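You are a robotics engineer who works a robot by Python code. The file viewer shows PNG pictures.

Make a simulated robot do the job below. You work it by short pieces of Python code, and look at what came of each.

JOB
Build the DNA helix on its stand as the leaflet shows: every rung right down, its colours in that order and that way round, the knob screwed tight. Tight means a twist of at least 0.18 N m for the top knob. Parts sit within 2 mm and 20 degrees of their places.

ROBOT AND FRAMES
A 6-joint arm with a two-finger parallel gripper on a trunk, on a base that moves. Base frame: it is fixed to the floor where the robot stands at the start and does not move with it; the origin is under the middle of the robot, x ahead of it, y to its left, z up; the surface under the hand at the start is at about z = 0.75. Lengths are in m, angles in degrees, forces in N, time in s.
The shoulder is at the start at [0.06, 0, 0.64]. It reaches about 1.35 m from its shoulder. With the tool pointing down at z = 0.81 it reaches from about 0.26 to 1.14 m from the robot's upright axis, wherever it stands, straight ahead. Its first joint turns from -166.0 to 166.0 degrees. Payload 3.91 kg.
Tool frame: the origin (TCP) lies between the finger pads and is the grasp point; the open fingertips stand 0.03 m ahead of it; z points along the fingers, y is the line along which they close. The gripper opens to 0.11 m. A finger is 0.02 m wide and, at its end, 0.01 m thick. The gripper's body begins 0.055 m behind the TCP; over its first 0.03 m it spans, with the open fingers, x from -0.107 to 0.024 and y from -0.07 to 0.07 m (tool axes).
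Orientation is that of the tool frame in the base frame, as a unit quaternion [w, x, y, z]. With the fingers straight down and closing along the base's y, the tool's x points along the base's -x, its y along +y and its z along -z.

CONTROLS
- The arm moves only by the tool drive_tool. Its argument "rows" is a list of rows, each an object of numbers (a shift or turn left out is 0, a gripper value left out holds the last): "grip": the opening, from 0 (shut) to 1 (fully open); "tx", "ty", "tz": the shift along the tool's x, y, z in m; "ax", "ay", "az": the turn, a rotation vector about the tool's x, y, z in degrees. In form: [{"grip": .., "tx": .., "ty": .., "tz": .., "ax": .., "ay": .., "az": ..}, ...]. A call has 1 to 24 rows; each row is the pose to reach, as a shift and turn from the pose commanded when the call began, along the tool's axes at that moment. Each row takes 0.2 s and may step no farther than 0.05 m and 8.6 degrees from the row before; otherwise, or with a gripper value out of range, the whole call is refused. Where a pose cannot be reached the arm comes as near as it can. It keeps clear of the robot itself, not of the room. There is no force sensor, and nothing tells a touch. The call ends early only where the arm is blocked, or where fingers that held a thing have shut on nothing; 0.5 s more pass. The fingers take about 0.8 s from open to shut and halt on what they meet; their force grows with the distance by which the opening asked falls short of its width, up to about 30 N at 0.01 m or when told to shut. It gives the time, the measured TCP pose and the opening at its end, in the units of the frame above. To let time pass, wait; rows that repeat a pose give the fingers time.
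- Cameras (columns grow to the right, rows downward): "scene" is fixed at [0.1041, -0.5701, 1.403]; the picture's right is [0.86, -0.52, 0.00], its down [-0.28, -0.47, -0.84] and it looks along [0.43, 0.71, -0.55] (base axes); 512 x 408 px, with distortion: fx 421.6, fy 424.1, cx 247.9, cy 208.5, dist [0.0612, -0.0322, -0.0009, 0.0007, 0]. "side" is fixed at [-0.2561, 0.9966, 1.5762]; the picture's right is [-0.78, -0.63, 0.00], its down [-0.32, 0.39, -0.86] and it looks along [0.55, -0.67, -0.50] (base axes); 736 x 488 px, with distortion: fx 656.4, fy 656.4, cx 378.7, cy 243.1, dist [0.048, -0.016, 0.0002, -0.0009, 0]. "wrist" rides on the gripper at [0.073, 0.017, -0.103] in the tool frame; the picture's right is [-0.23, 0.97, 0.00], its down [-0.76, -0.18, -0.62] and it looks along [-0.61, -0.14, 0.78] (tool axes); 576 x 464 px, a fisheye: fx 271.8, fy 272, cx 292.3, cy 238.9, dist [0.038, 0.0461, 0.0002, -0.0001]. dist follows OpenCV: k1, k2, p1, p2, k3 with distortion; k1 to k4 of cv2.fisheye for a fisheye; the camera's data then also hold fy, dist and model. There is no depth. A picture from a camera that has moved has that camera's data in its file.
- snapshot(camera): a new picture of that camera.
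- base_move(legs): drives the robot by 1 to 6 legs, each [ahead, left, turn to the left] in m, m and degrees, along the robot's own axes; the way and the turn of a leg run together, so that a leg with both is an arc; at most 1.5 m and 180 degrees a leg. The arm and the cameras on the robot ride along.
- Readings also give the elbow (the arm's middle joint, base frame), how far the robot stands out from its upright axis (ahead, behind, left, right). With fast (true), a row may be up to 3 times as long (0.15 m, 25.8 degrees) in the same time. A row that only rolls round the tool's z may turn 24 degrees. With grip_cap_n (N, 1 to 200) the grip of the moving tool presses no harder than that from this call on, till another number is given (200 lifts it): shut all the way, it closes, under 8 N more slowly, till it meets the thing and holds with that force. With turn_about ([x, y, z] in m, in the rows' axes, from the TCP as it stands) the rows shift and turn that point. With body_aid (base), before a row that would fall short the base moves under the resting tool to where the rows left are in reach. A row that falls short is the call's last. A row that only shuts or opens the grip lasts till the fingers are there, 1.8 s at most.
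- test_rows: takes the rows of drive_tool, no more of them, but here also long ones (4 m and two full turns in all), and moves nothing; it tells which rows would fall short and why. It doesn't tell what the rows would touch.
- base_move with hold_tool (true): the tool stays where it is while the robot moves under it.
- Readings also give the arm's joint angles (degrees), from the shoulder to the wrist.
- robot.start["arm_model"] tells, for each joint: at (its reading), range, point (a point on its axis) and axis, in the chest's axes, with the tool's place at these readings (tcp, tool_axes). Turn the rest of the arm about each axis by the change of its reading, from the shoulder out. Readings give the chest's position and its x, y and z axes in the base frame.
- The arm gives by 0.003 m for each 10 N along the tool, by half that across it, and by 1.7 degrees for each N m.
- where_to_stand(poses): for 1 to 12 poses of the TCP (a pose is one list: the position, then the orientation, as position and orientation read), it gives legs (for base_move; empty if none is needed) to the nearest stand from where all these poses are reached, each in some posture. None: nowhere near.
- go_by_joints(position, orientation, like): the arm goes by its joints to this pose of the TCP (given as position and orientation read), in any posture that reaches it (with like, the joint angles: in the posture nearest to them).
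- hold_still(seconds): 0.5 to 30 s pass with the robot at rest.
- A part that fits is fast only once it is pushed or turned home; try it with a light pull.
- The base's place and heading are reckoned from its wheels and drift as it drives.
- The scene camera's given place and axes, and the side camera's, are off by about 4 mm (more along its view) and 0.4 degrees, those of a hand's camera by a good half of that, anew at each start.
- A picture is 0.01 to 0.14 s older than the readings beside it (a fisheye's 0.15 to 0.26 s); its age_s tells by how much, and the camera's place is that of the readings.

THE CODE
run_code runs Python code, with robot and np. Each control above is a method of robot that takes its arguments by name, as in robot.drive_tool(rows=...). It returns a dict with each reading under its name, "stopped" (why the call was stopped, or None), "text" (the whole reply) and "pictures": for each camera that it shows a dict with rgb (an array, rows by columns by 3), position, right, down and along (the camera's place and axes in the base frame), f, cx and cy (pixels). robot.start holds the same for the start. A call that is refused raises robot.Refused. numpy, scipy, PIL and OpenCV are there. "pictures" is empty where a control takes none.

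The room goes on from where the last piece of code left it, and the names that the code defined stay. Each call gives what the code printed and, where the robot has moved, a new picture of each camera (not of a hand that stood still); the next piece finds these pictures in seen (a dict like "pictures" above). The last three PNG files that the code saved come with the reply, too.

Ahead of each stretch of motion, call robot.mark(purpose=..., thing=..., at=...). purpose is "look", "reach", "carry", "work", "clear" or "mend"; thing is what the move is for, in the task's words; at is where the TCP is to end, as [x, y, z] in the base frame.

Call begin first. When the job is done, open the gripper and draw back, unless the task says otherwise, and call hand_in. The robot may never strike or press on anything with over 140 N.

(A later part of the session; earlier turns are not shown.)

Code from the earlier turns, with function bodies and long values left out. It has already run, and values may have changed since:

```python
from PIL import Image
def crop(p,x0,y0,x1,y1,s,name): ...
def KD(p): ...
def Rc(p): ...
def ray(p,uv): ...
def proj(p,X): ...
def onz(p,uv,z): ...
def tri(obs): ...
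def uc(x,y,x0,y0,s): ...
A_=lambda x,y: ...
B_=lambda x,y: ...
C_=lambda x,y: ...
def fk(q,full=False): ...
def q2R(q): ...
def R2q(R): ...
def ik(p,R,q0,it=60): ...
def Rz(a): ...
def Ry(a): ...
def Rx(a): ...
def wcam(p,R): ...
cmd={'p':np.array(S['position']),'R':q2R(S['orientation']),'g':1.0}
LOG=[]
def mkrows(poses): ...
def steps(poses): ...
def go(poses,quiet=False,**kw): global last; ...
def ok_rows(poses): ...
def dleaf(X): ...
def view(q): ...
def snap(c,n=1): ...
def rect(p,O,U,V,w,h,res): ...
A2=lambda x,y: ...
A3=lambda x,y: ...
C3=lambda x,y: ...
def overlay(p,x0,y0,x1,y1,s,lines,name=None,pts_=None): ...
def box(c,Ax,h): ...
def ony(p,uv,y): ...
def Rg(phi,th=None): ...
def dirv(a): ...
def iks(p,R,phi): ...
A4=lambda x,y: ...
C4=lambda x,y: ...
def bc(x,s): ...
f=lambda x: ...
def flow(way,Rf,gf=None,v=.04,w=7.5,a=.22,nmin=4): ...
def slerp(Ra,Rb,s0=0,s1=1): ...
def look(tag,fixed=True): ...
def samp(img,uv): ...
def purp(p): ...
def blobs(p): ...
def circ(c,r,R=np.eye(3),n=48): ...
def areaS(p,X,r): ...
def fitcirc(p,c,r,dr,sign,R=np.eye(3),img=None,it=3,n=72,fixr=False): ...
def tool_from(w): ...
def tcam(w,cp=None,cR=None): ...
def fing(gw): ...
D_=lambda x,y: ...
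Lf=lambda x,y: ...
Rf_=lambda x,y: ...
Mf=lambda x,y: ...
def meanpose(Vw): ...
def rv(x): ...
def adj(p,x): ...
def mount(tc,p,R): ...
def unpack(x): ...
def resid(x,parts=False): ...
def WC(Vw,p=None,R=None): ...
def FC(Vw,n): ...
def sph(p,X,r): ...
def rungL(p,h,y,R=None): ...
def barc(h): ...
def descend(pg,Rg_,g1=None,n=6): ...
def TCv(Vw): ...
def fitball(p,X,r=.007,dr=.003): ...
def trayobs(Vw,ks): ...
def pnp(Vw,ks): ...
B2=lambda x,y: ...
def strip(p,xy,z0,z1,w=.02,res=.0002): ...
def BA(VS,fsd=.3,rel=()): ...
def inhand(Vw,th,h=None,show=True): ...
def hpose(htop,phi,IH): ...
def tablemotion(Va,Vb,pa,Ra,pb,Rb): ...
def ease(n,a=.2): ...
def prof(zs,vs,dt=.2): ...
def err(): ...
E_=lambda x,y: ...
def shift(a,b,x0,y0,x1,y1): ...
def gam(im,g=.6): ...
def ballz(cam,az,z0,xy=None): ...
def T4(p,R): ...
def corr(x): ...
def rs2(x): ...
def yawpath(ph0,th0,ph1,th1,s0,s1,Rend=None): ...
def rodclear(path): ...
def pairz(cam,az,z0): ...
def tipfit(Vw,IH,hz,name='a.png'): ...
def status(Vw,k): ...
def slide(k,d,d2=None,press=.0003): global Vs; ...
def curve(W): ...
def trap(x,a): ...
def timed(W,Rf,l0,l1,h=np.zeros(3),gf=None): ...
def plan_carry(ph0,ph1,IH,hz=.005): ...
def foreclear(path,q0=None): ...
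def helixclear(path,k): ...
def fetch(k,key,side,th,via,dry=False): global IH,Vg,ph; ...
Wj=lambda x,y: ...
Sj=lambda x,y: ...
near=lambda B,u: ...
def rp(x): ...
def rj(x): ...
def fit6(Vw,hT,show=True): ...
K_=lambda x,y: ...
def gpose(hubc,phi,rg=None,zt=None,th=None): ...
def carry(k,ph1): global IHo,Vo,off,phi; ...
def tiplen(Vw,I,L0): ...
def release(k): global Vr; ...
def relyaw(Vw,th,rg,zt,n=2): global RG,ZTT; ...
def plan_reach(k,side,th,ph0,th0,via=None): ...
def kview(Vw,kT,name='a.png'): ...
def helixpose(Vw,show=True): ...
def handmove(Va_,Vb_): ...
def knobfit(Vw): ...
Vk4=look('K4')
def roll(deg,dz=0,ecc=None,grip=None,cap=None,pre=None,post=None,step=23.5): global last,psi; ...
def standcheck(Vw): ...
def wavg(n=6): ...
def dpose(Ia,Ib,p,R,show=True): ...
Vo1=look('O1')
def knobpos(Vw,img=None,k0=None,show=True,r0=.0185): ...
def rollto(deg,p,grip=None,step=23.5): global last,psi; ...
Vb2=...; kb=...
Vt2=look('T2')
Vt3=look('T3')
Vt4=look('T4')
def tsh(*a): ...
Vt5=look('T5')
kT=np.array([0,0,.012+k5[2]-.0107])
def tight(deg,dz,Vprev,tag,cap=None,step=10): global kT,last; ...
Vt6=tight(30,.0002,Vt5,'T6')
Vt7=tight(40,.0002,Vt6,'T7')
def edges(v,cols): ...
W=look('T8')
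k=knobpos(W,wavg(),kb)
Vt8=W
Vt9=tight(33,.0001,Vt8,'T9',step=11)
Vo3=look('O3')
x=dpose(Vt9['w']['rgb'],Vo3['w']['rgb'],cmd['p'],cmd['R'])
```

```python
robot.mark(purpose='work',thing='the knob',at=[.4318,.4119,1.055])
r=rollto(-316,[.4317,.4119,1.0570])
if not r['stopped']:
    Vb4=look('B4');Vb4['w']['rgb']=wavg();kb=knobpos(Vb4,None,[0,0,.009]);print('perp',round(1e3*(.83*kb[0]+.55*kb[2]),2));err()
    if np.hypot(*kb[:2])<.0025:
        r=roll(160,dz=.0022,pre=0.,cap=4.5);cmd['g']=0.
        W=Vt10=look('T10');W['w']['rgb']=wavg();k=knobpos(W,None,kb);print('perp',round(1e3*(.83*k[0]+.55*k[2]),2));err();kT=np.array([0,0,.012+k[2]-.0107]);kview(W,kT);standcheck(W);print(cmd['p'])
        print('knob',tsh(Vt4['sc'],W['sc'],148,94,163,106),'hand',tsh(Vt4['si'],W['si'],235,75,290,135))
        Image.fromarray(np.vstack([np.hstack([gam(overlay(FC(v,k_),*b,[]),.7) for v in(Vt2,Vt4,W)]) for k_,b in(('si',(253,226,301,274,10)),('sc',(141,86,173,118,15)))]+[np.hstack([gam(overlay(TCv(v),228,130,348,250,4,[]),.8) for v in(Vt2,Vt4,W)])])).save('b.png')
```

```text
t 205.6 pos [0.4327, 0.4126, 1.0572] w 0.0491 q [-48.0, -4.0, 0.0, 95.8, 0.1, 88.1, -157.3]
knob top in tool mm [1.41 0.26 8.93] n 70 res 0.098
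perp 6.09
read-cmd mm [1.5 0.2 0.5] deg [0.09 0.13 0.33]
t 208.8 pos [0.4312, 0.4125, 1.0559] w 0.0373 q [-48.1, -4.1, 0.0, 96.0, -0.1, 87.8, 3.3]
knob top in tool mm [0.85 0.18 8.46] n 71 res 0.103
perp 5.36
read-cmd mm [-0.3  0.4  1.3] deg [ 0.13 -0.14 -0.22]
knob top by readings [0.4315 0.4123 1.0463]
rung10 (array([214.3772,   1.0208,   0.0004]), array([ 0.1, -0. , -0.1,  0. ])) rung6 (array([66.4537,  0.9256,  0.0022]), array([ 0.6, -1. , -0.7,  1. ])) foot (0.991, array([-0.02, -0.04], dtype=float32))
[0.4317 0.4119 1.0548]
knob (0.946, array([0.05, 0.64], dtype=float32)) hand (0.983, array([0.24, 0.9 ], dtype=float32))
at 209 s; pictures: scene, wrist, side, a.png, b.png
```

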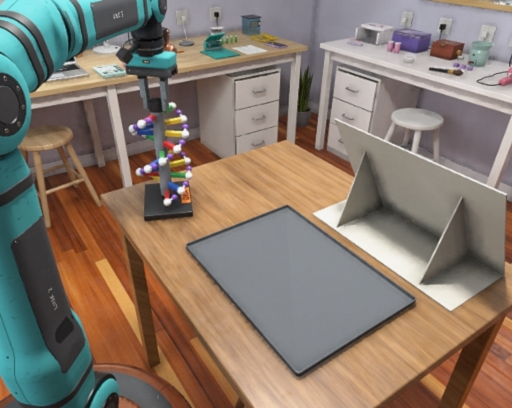

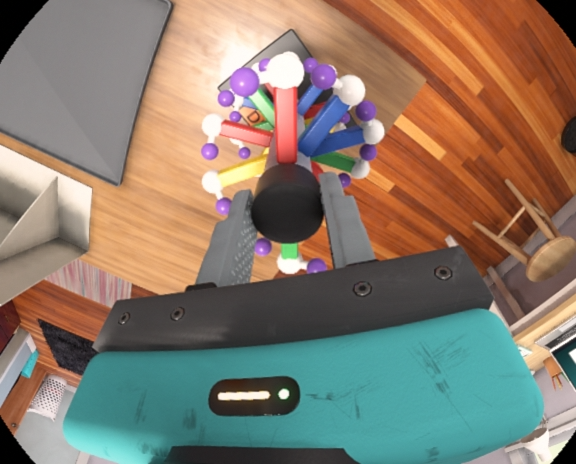

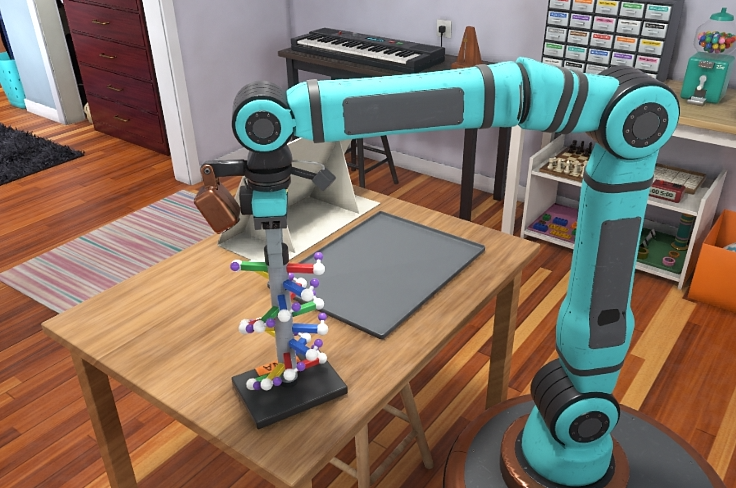

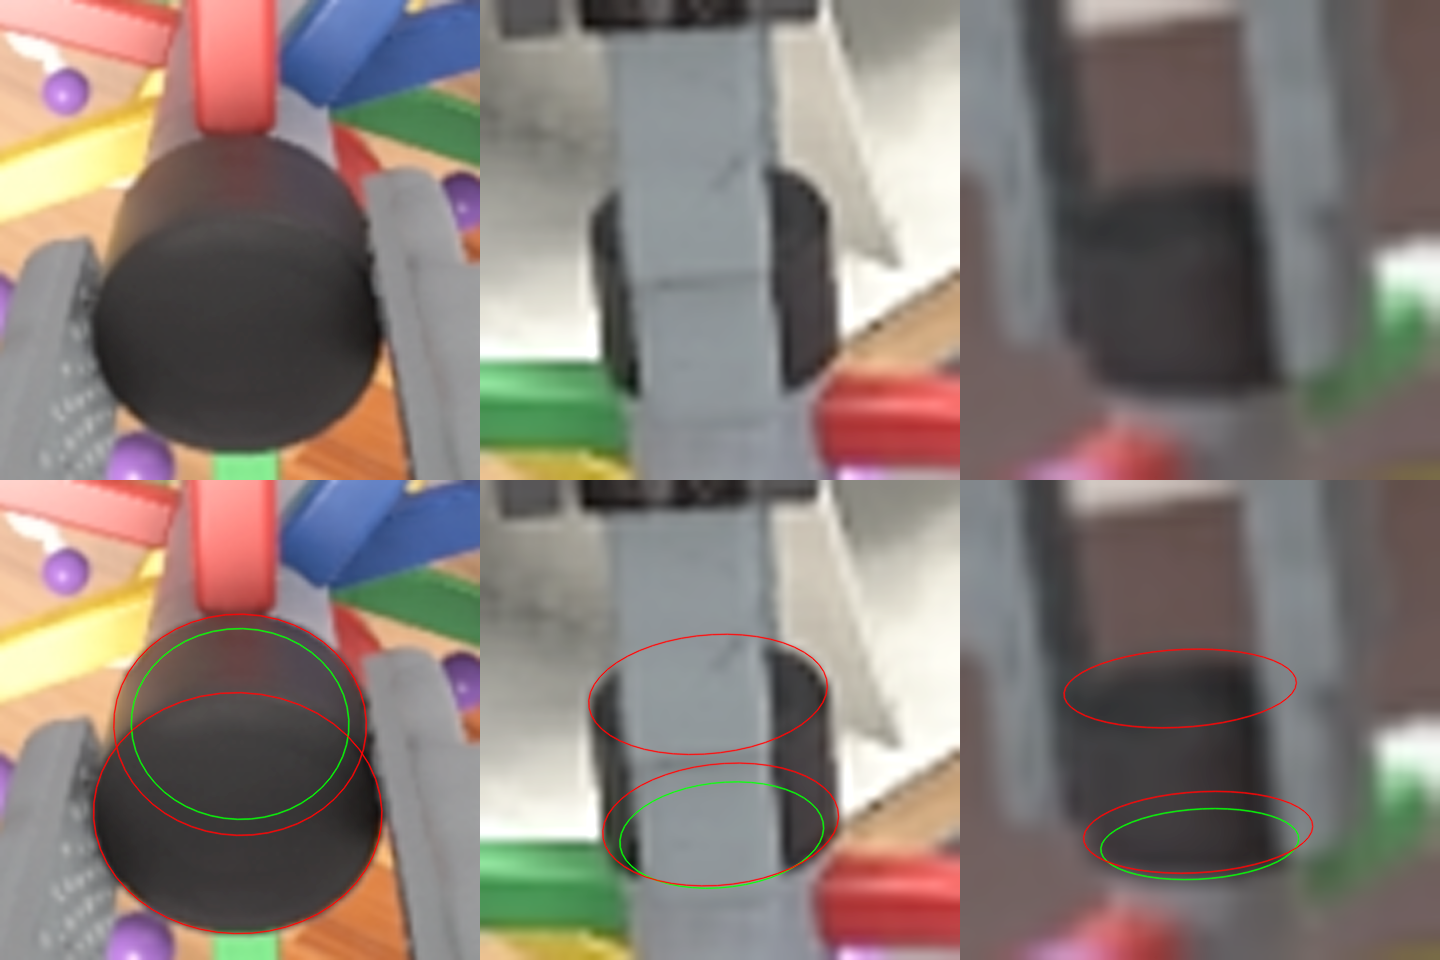

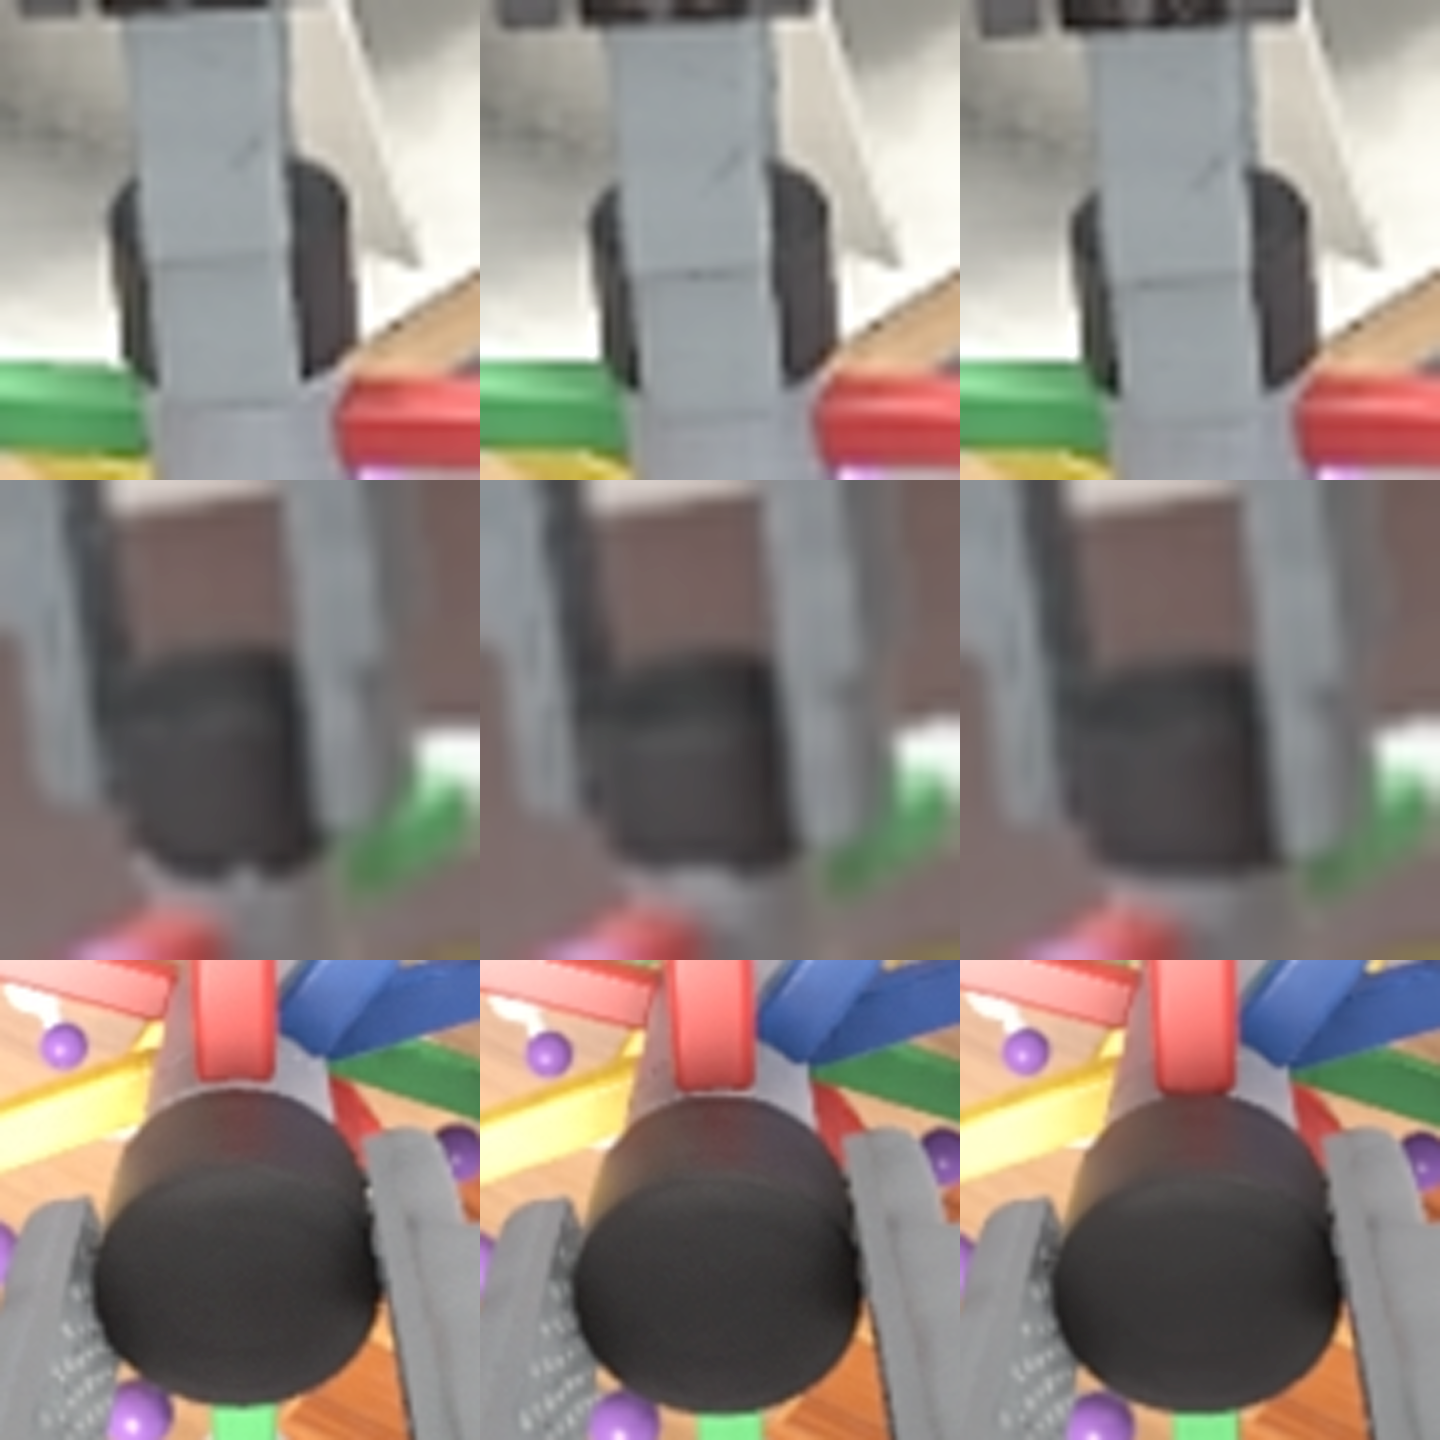

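```python
r=roll(156,dz=.0009)
W=Vt11=look('T11');W['w']['rgb']=wavg();k=knobpos(W,None,kb);print('perp',round(1e3*(.83*k[0]+.55*k[2]),2));err();kT=np.array([0,0,.012+k[2]-.0107]);kview(W,kT);standcheck(W);print(cmd['p'],Vt9['cp'])
print('knob',tsh(Vt9['sc'],W['sc'],150,94,161,106),'hand',tsh(Vt9['si'],W['si'],235,75,290,135))
Image.fromarray(np.vstack([np.hstack([gam(overlay(FC(v,k_),*b,[]),.7) for v in(Vt3,Vt9,W)]) for k_,b in(('si',(253,226,301,274,10)),('sc',(141,86,173,118,15)))]+[np.hstack([gam(overlay(TCv(v),228,130,348,250,4,[]),.8) for v in(Vt3,Vt9,W)])])).save('b.png')
```

```text
t 211.1 pos [0.4315, 0.4129, 1.0554] w 0.0373 q [-48.2, -4.2, 0.0, 96.2, -0.3, 87.7, 159.3]
knob top in tool mm [0.63 0.1  8.33] n 58 res 0.087
perp 5.11
read-cmd mm [0.1 0.8 1.1] deg [ 0.03 -0.35 -0.17]
knob top by readings [0.4318 0.4127 1.0453]
rung10 (array([214.1625,   1.0207,   0.0004]), array([ 0.1, -0. , -0. ,  0. ])) rung6 (array([66.3846,  0.9256,  0.0022]), array([ 0.6, -0.9, -0.6,  0.9])) foot (0.974, array([ 0.13, -0.03], dtype=float32))
[0.4317 0.4119 1.0539] [0.4318 0.4115 1.0544]
knob (0.886, array([-0.18,  0.7 ], dtype=float32)) hand (0.985, array([0.13, 1.15], dtype=float32))
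at 211 s; pictures: scene, wrist, side, a.png, b.png
```

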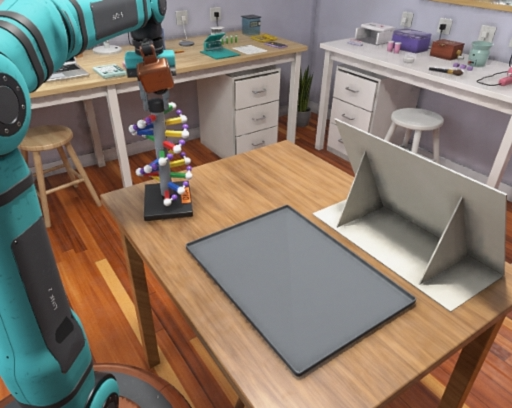

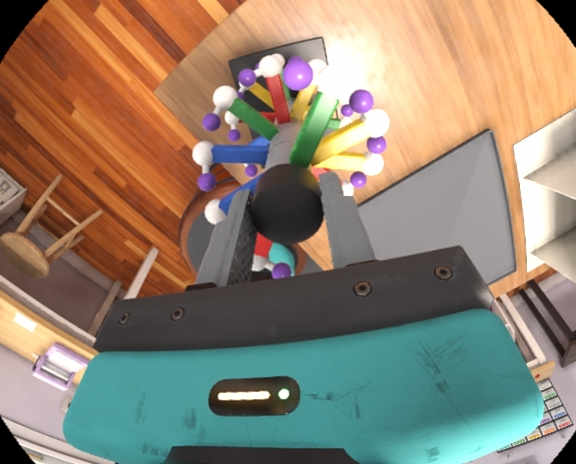

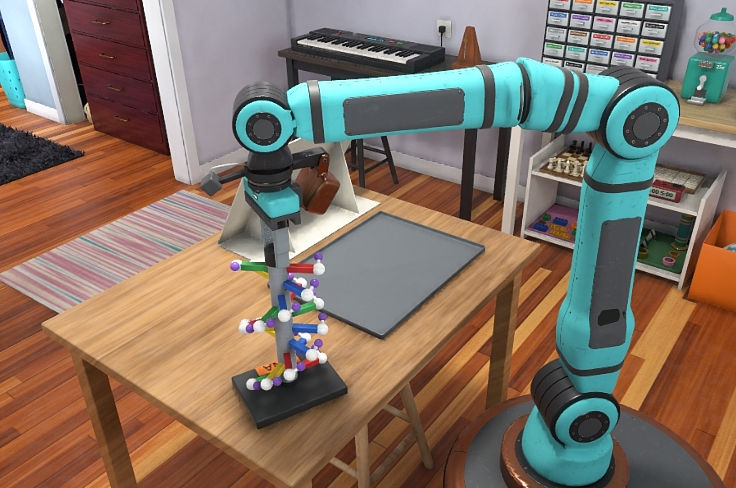

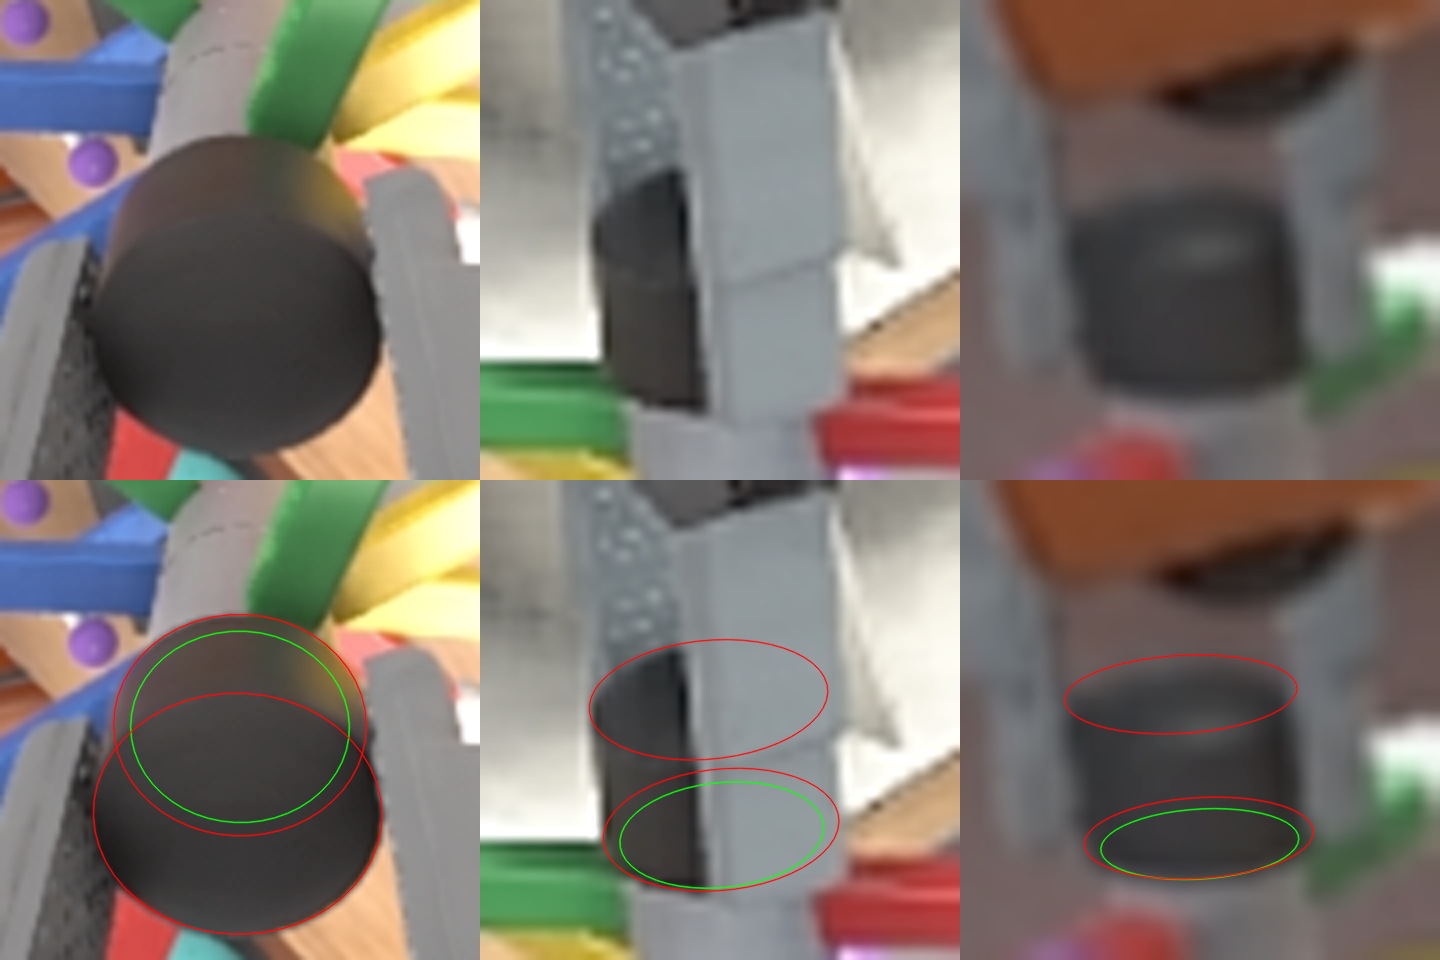

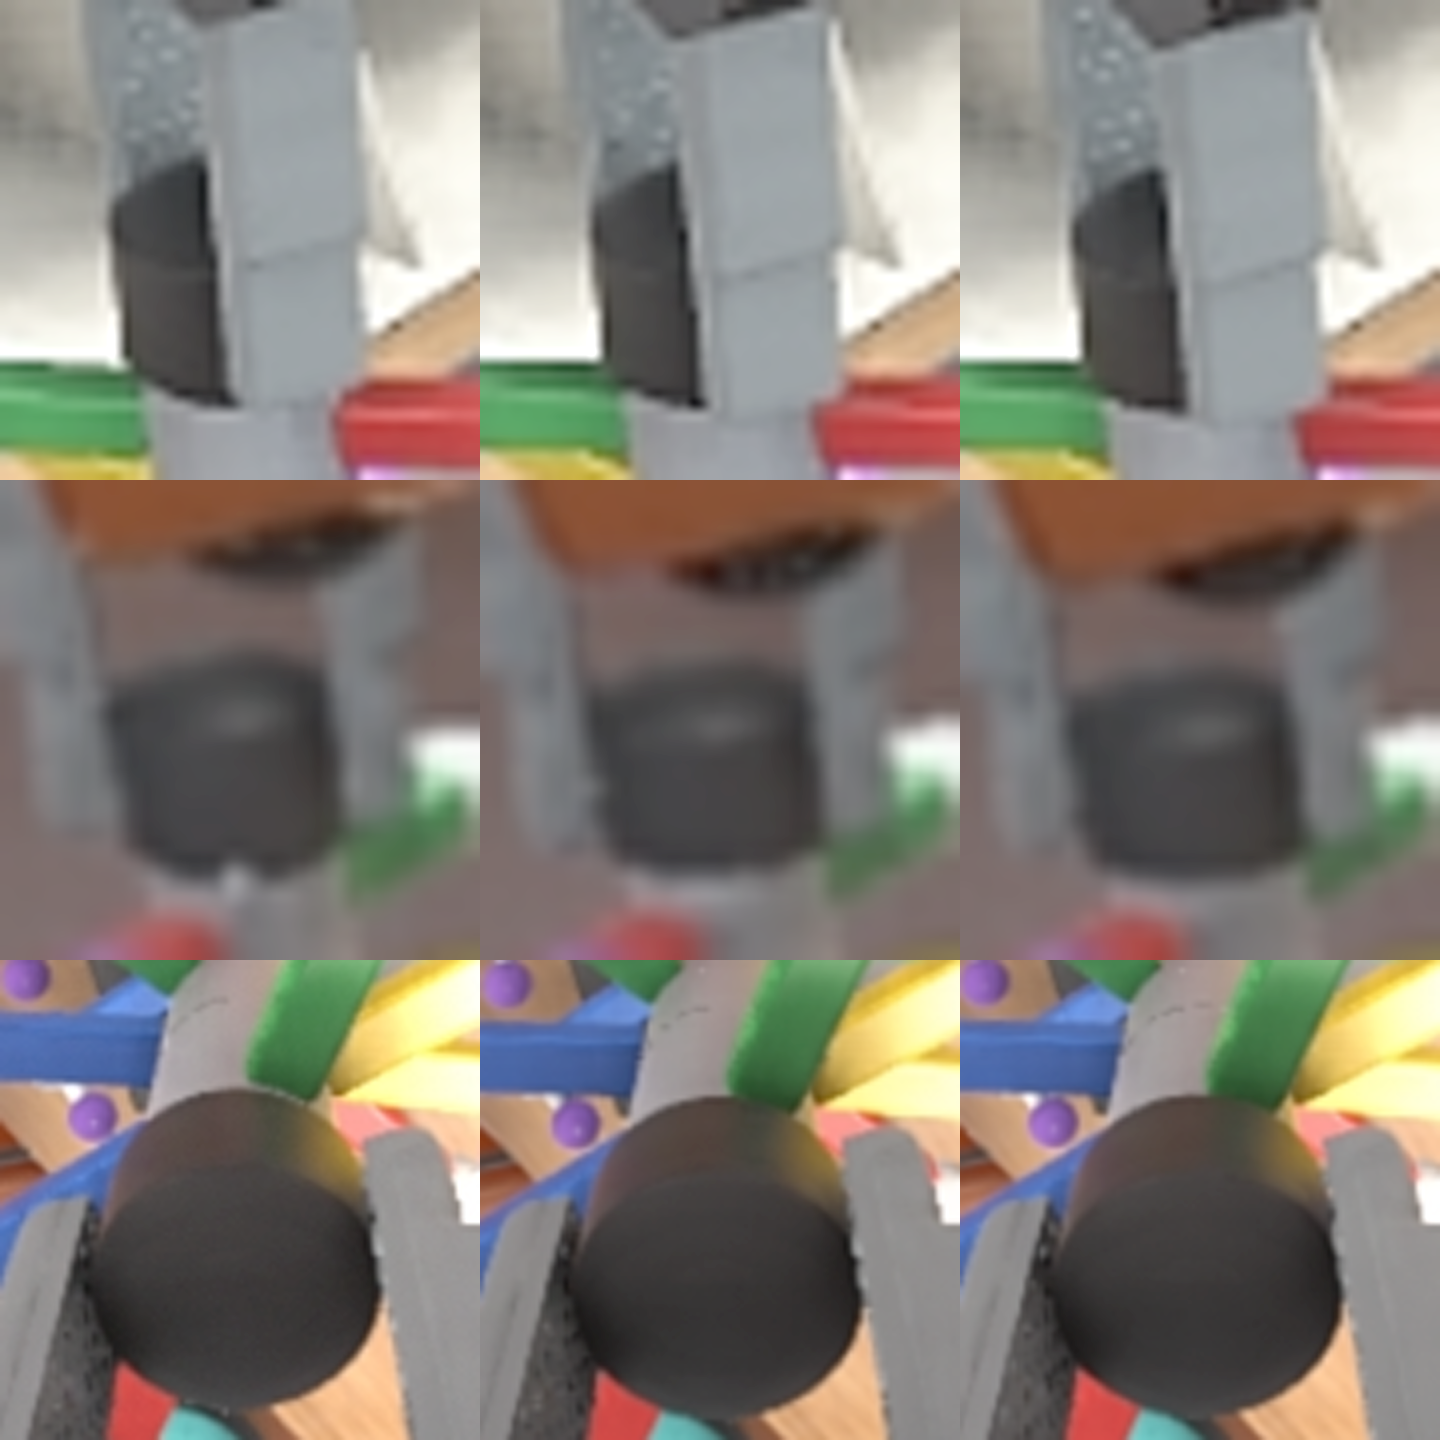

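```python
robot.mark(purpose='work',thing='the knob',at=[.4317,.4119,1.0535])
r=roll(-316,dz=-.0018,pre=.45)
if not r['stopped']:
    Vb5=look('B5');Vb5['w']['rgb']=wavg();kb=knobpos(Vb5,None,[0,0,.009]);print('perp',round(1e3*(.83*kb[0]+.55*kb[2]),2));err()
    if np.hypot(*kb[:2])<.0025:
        r=roll(160,dz=.0022,pre=0.,cap=4.5);cmd['g']=0.
        W=Vt12=look('T12');W['w']['rgb']=wavg();k=knobpos(W,None,kb);print('perp',round(1e3*(.83*k[0]+.55*k[2]),2));err();kT=np.array([0,0,.012+k[2]-.0107]);kview(W,kT);standcheck(W);print(cmd['p'])
        print('knob',tsh(Vt10['sc'],W['sc'],148,94,163,106),'hand',tsh(Vt10['si'],W['si'],235,75,290,135))
        Image.fromarray(np.vstack([np.hstack([gam(overlay(FC(v,k_),*b,[]),.7) for v in(Vt4,Vt10,W)]) for k_,b in(('si',(253,226,301,274,10)),('sc',(141,86,173,118,15)))]+[np.hstack([gam(overlay(TCv(v),228,130,348,250,4,[]),.8) for v in(Vt4,Vt10,W)])])).save('b.png')
```

```text
t 215.3 pos [0.4313, 0.4114, 1.0548] w 0.0494 q [-48.0, -4.1, 0.0, 96.0, 0.1, 87.9, -157.0]
knob top in tool mm [1.33 0.25 9.03] n 68 res 0.08
perp 6.07
read-cmd mm [-0.1 -0.3 -0.6] deg [-0.01  0.03  0.02]
t 218.7 pos [0.4321, 0.4128, 1.0555] w 0.0372 q [-48.0, -4.1, 0.0, 96.1, -0.1, 87.6, 2.8]
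knob top in tool mm [1.39 0.15 9.1 ] n 71 res 0.072
perp 6.16
read-cmd mm [-0.1  0.4  1.6] deg [ 0.23 -0.28  0.13]
knob top by readings [0.4316 0.4123 1.0447]
rung10 (array([214.3047,   1.0208,   0.0004]), array([ 0.1, -0. , -0.1,  0. ])) rung6 (array([66.4852,  0.9257,  0.0021]), array([ 0.6, -1. , -0.7,  1. ])) foot (0.991, array([-0.02, -0.06], dtype=float32))
[0.4317 0.4119 1.0535]
knob (0.983, array([0.1 , 0.57], dtype=float32)) hand (0.982, array([0.06, 0.29], dtype=float32))
at 219 s; pictures: scene, wrist, side, a.png, b.png
```

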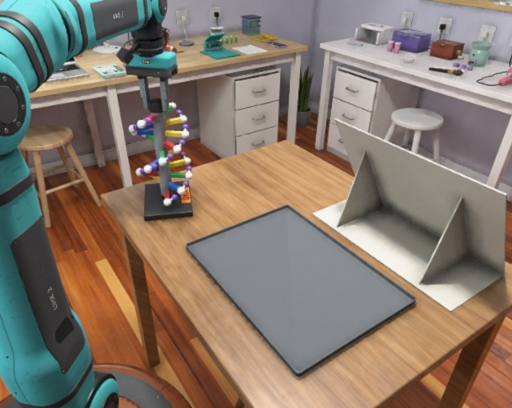

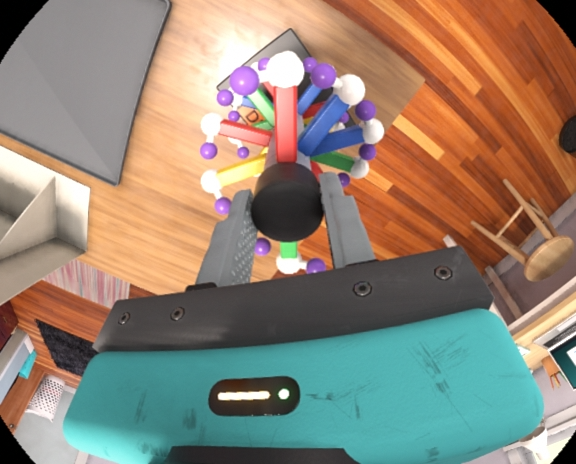

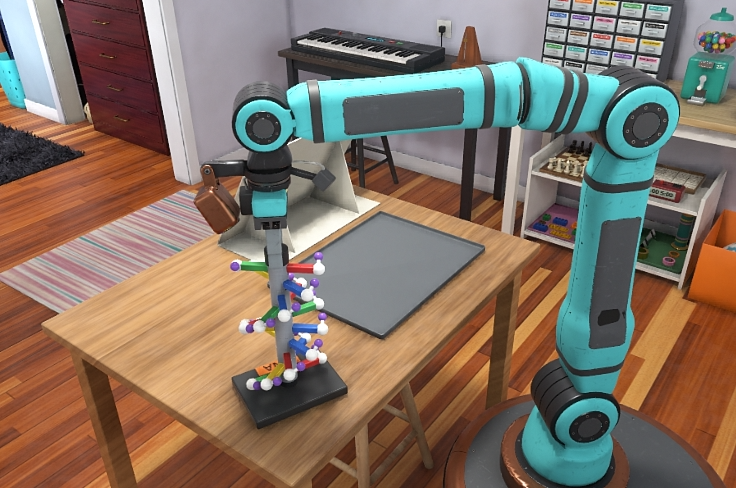

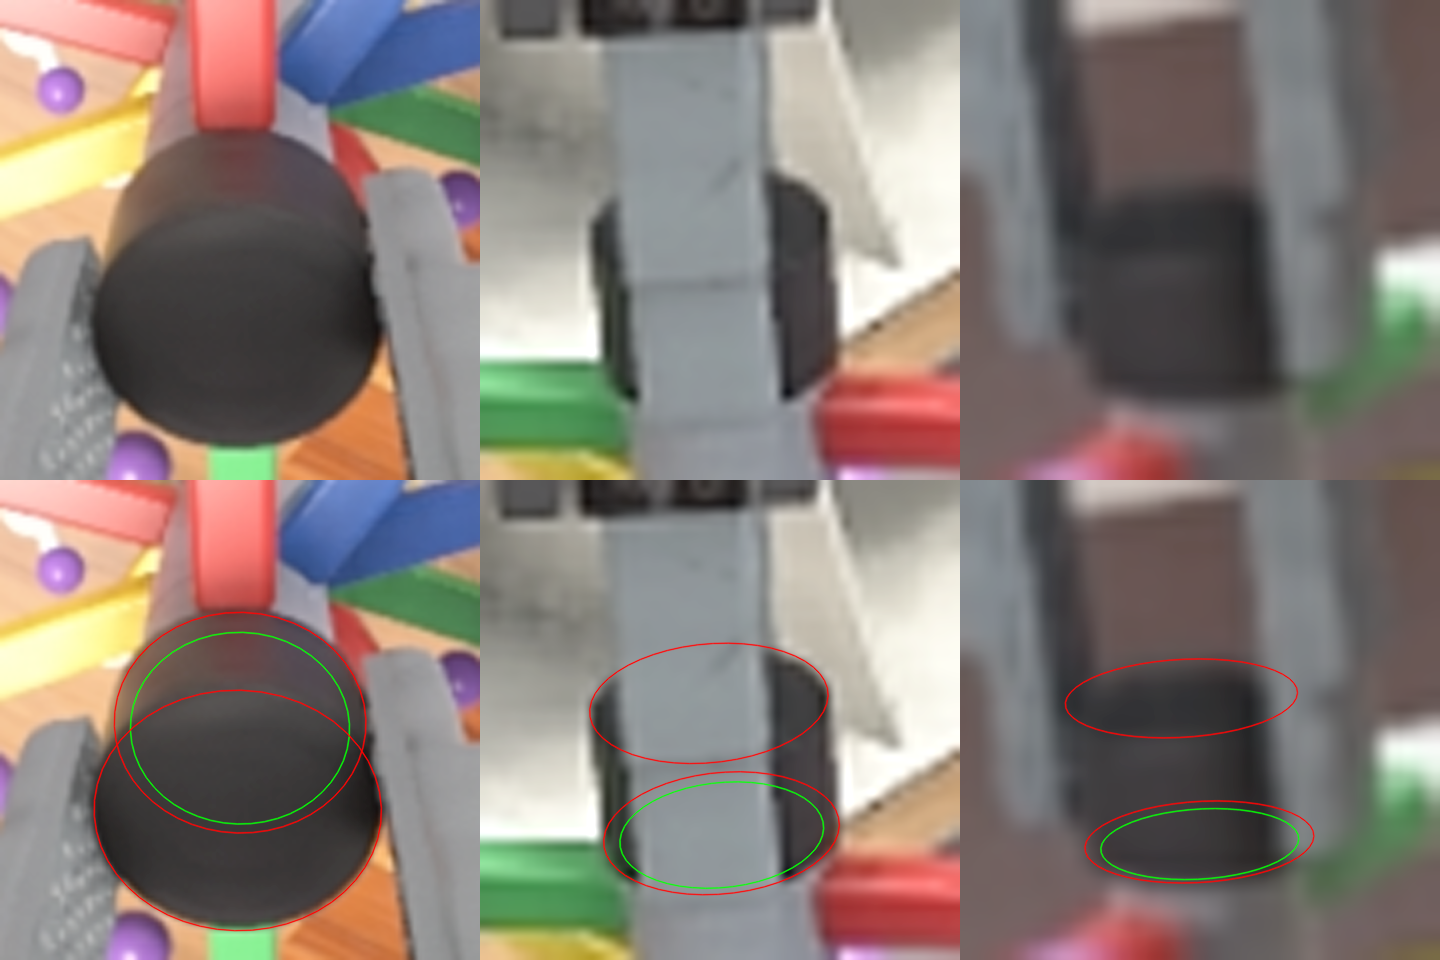

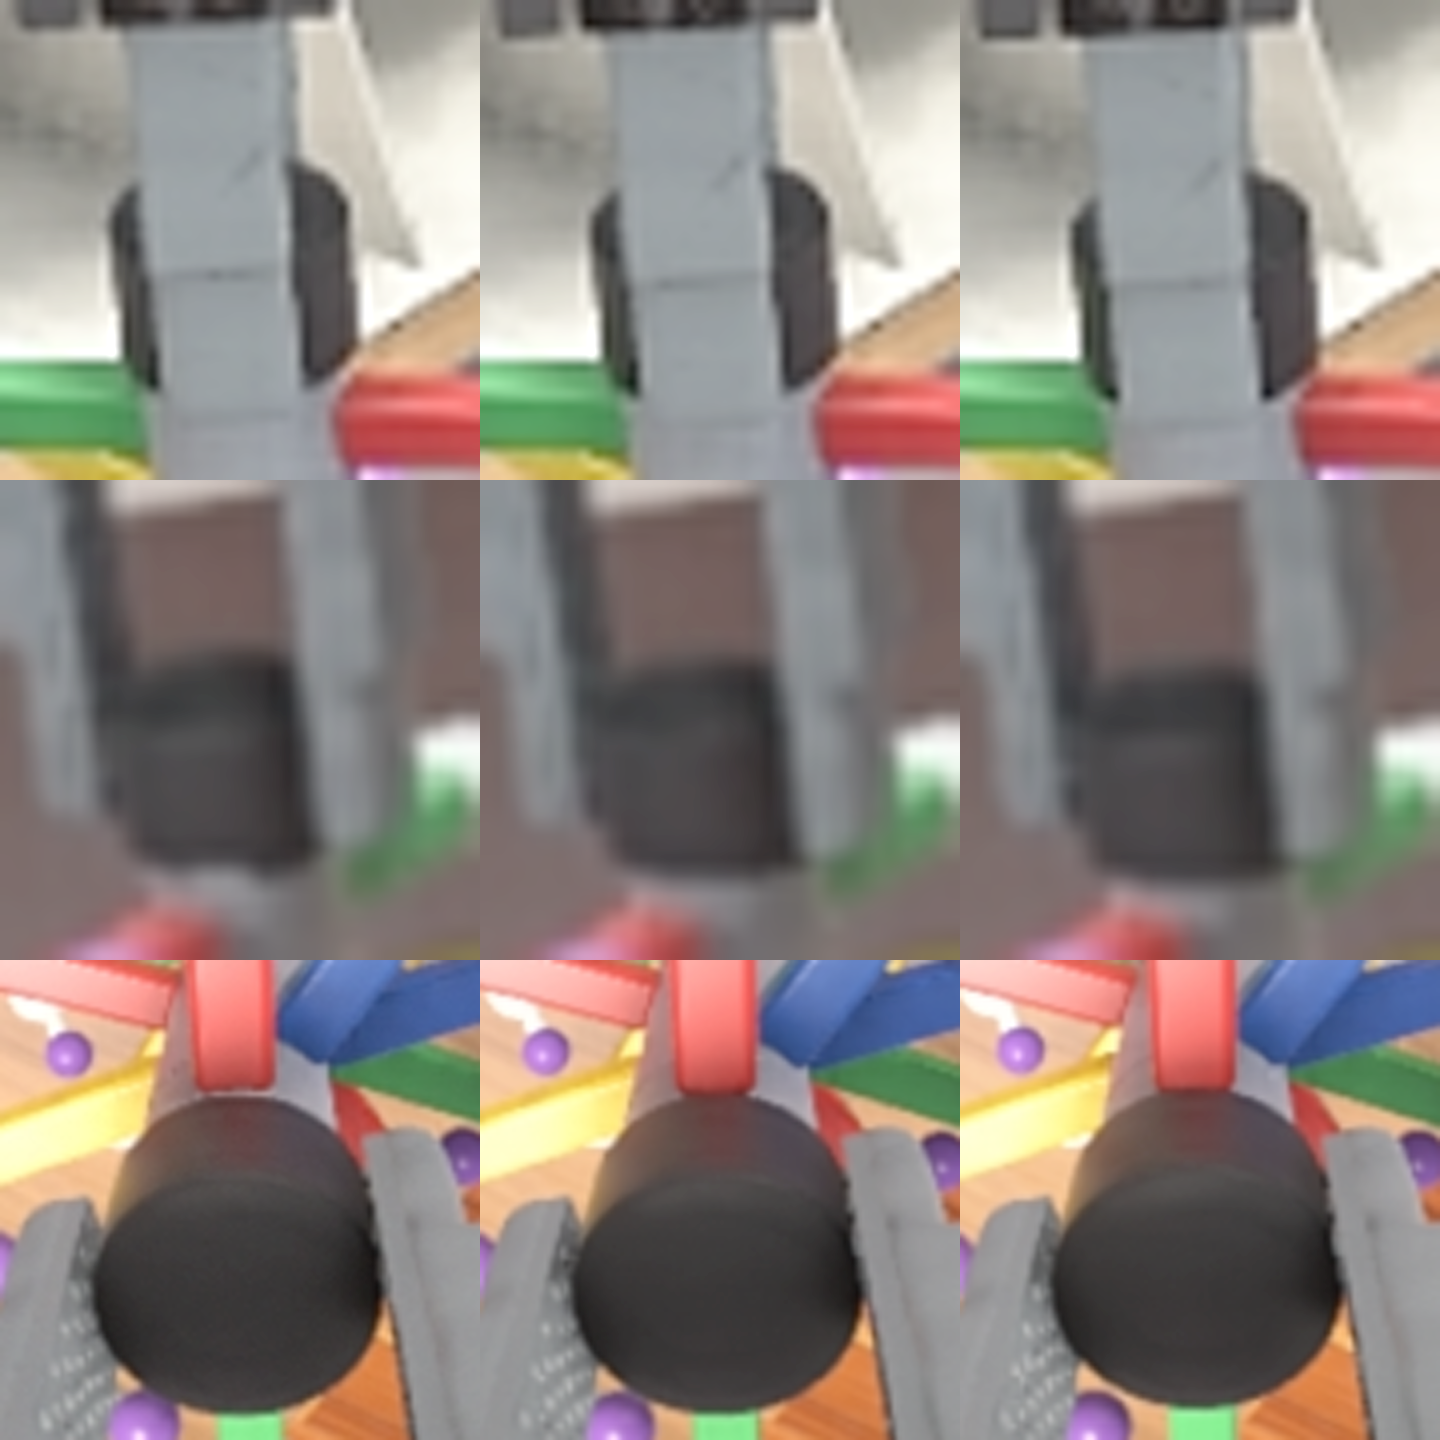

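```python
r=roll(90,dz=.0005,step=18)
W=Vt13=look('T13');W['w']['rgb']=wavg();k=knobpos(W,None,kb);print('perp',round(1e3*(.83*k[0]+.55*k[2]),2));err();kT=np.array([0,0,.012+k[2]-.0107]);kview(W,kT);standcheck(W);print(cmd['p'],Vt7['cp'])
print('knob',tsh(Vt7['si'],W['si'],268,237,284,247),edges(Vt7,[274,275,276,277,278]),edges(W,[274,275,276,277,278]),'hand',tsh(Vt7['si'],W['si'],235,75,290,135))
Image.fromarray(np.vstack([np.hstack([gam(overlay(FC(v,k_),*b,[]),.7) for v in(Vt7,W)]) for k_,b in(('si',(253,226,301,274,10)),('sc',(141,86,173,118,15)))]+[np.hstack([gam(overlay(TCv(v),228,130,348,250,4,[]),.8) for v in(Vt7,W)])])).save('b.png')
```

```text
t 220.4 pos [0.4307, 0.413, 1.0525] w 0.0378 q [-48.1, -4.1, 0.0, 96.3, -0.1, 87.6, 92.9]
knob top in tool mm [0.33 0.24 6.93] n 69 res 0.085
perp 4.08
read-cmd mm [-0.2  0.9 -0.6] deg [ 0.08 -0.12  0.18]
knob top by readings [0.4315 0.4128 1.0442]
rung10 (array([214.0936,   1.0208,   0.0002]), array([ 0.1, -0. , -0.1,  0. ])) rung6 (array([66.338 ,  0.9256,  0.0019]), array([ 0.6, -1. , -0.7,  1. ])) foot (0.99, array([-0.08, -0.06], dtype=float32))
[0.4317 0.4119 1.053 ] [0.4318 0.4115 1.0547]
knob (0.981, array([-0.25,  1.02], dtype=float32)) [241.56 266.69] [242.74 267.94] hand (0.967, array([0.35, 2.63], dtype=float32))
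at 220 s; pictures: scene, wrist, side, a.png, b.png
```

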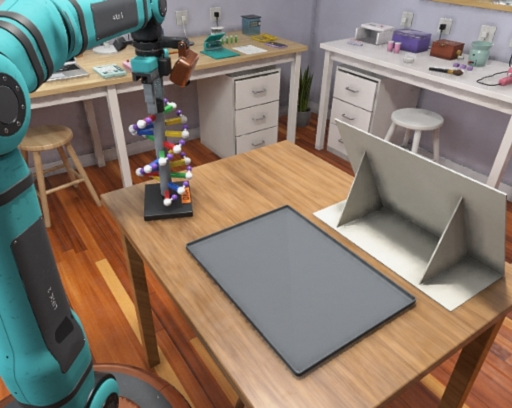

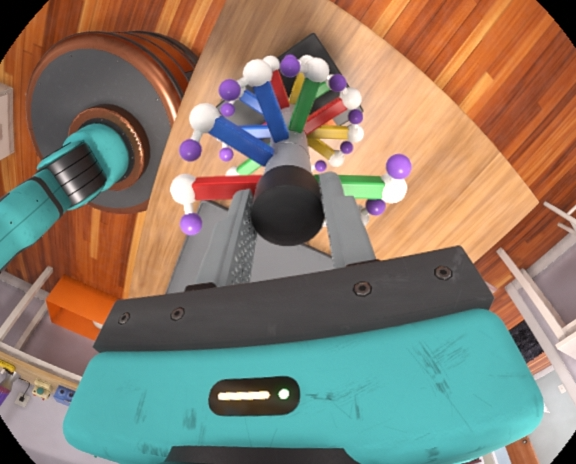

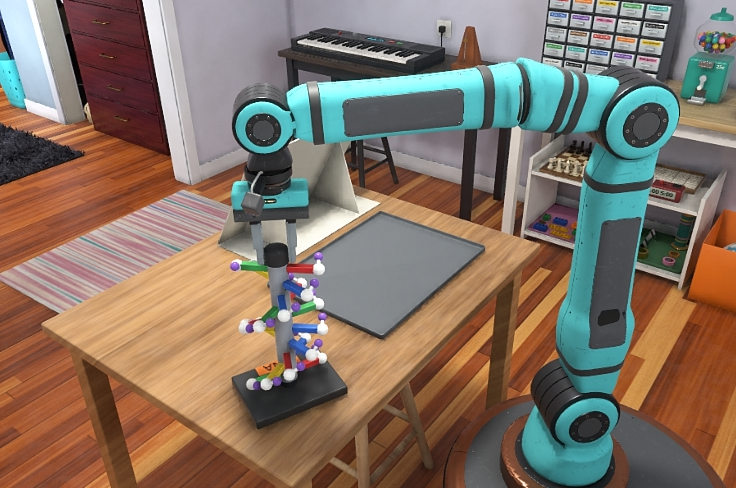

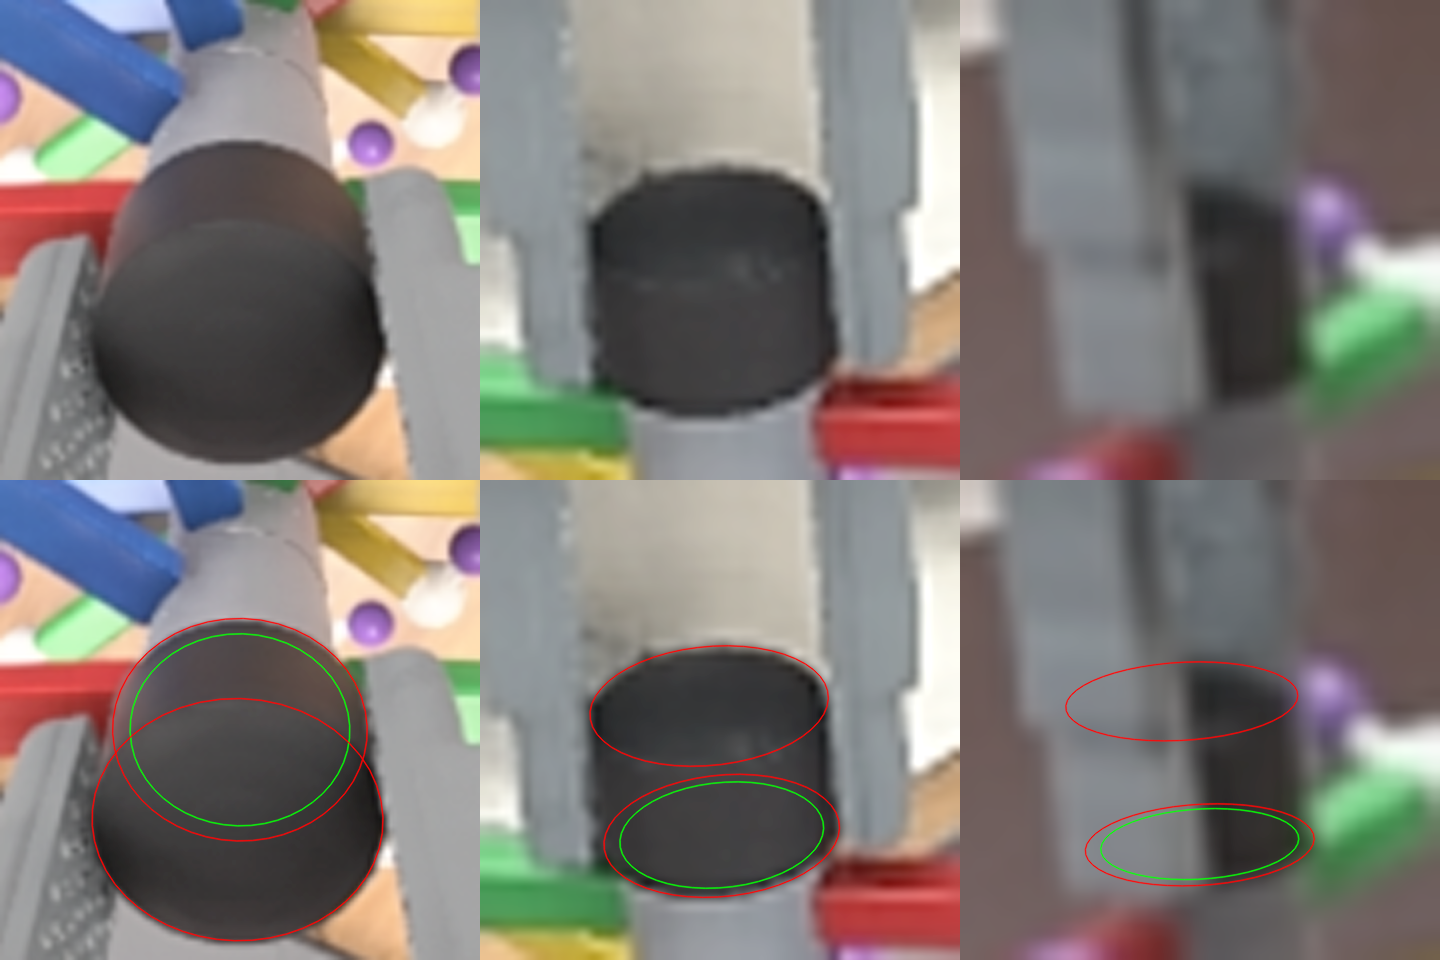

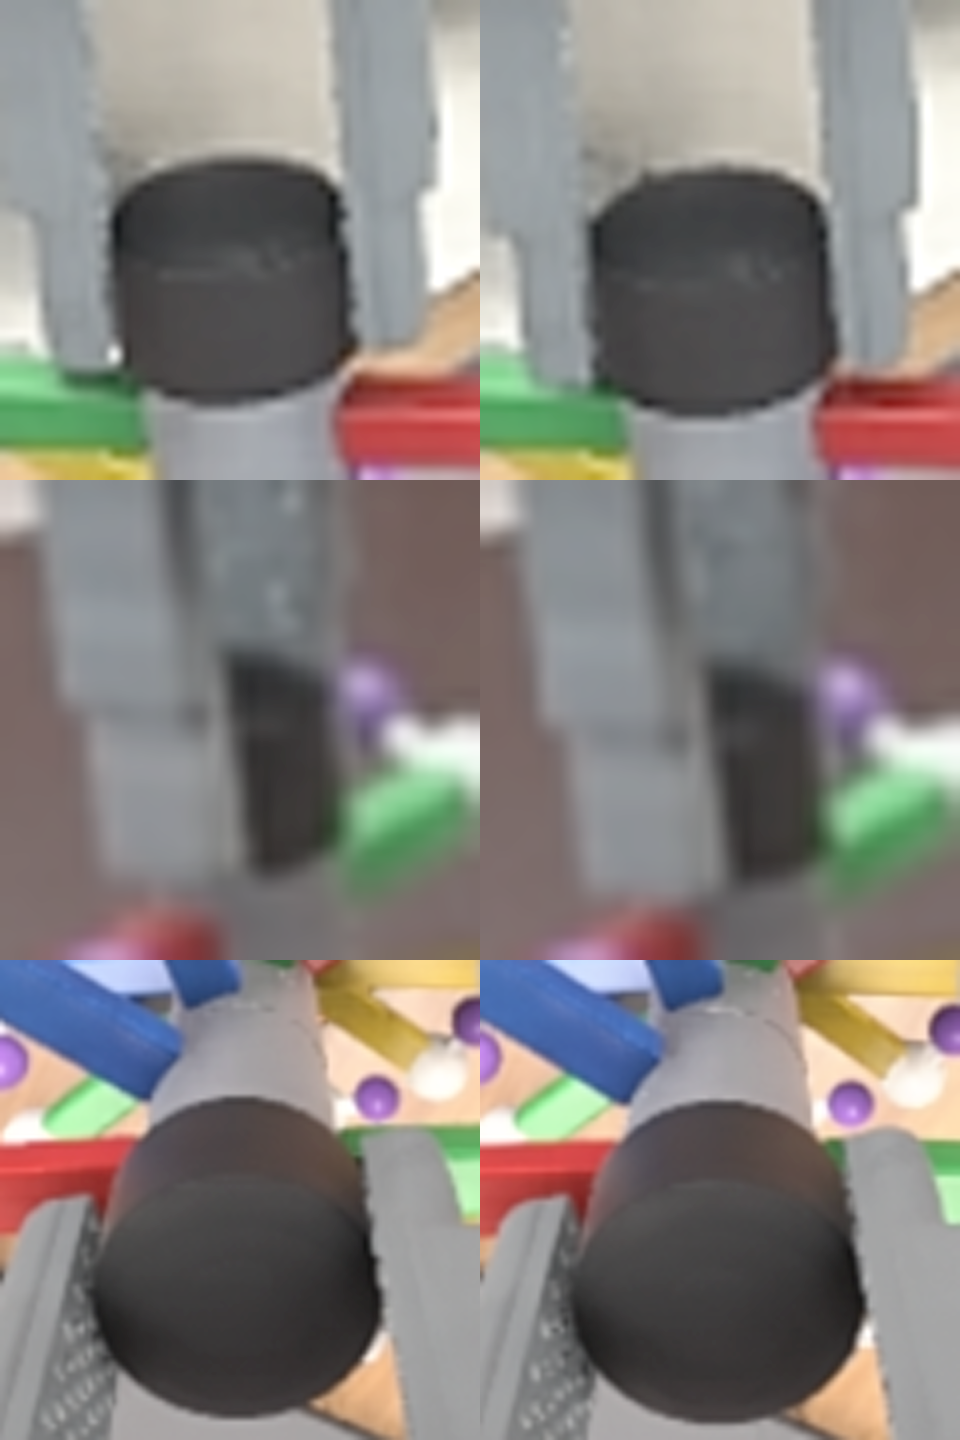

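```python
robot.mark(purpose='work',thing='the knob',at=[.4317,.4119,1.052])
Vt14=tight(22,.0012,Vt13,'T14',cap=11,step=7)
print(edges(Vt14,[274,275,276,277,278]))
```

```text
t 221.7 pos [0.431, 0.4127, 1.052] w 0.0378 q [-48.0, -4.2, 0.0, 96.5, -0.1, 87.3, 114.2]
knob top in tool mm [0.28 0.15 6.49] n 66 res 0.062
perp 3.8
read-cmd mm [-0.3  0.6  0.4] deg [ 0.22 -0.08  0.58]
knob top by readings [0.4314 0.4125 1.0445]
rung10 (array([213.7141,   1.0209,   0.0004]), array([ 0.2, -0. , -0.2,  0. ])) rung6 (array([66.3225,  0.9258,  0.0018]), array([ 0.6, -0.9, -0.7,  0.9])) foot (0.985, array([-0.07, -0.23], dtype=float32))
[0.4317 0.4119 1.0518] [-48.0, -4.2, 0.0, 96.5, 0.0, 87.3, 114.5] 0.0378
from helix: n 7 tool-cmd [-0.3   0.39 -1.28  0.1  -0.01  1.1 ]
hand (0.971, array([0.43, 0.14], dtype=float32))
forearm (0.99, array([0.47, 0.11], dtype=float32))
r10 right (0.98, array([-0.04,  0.01], dtype=float32))
mid (0.978, array([ 0.01, -0.11], dtype=float32))
low (0.993, array([ 0.01, -0.13], dtype=float32))
[242.64 267.93]
at 222 s; pictures: scene, wrist, side, a.png
```

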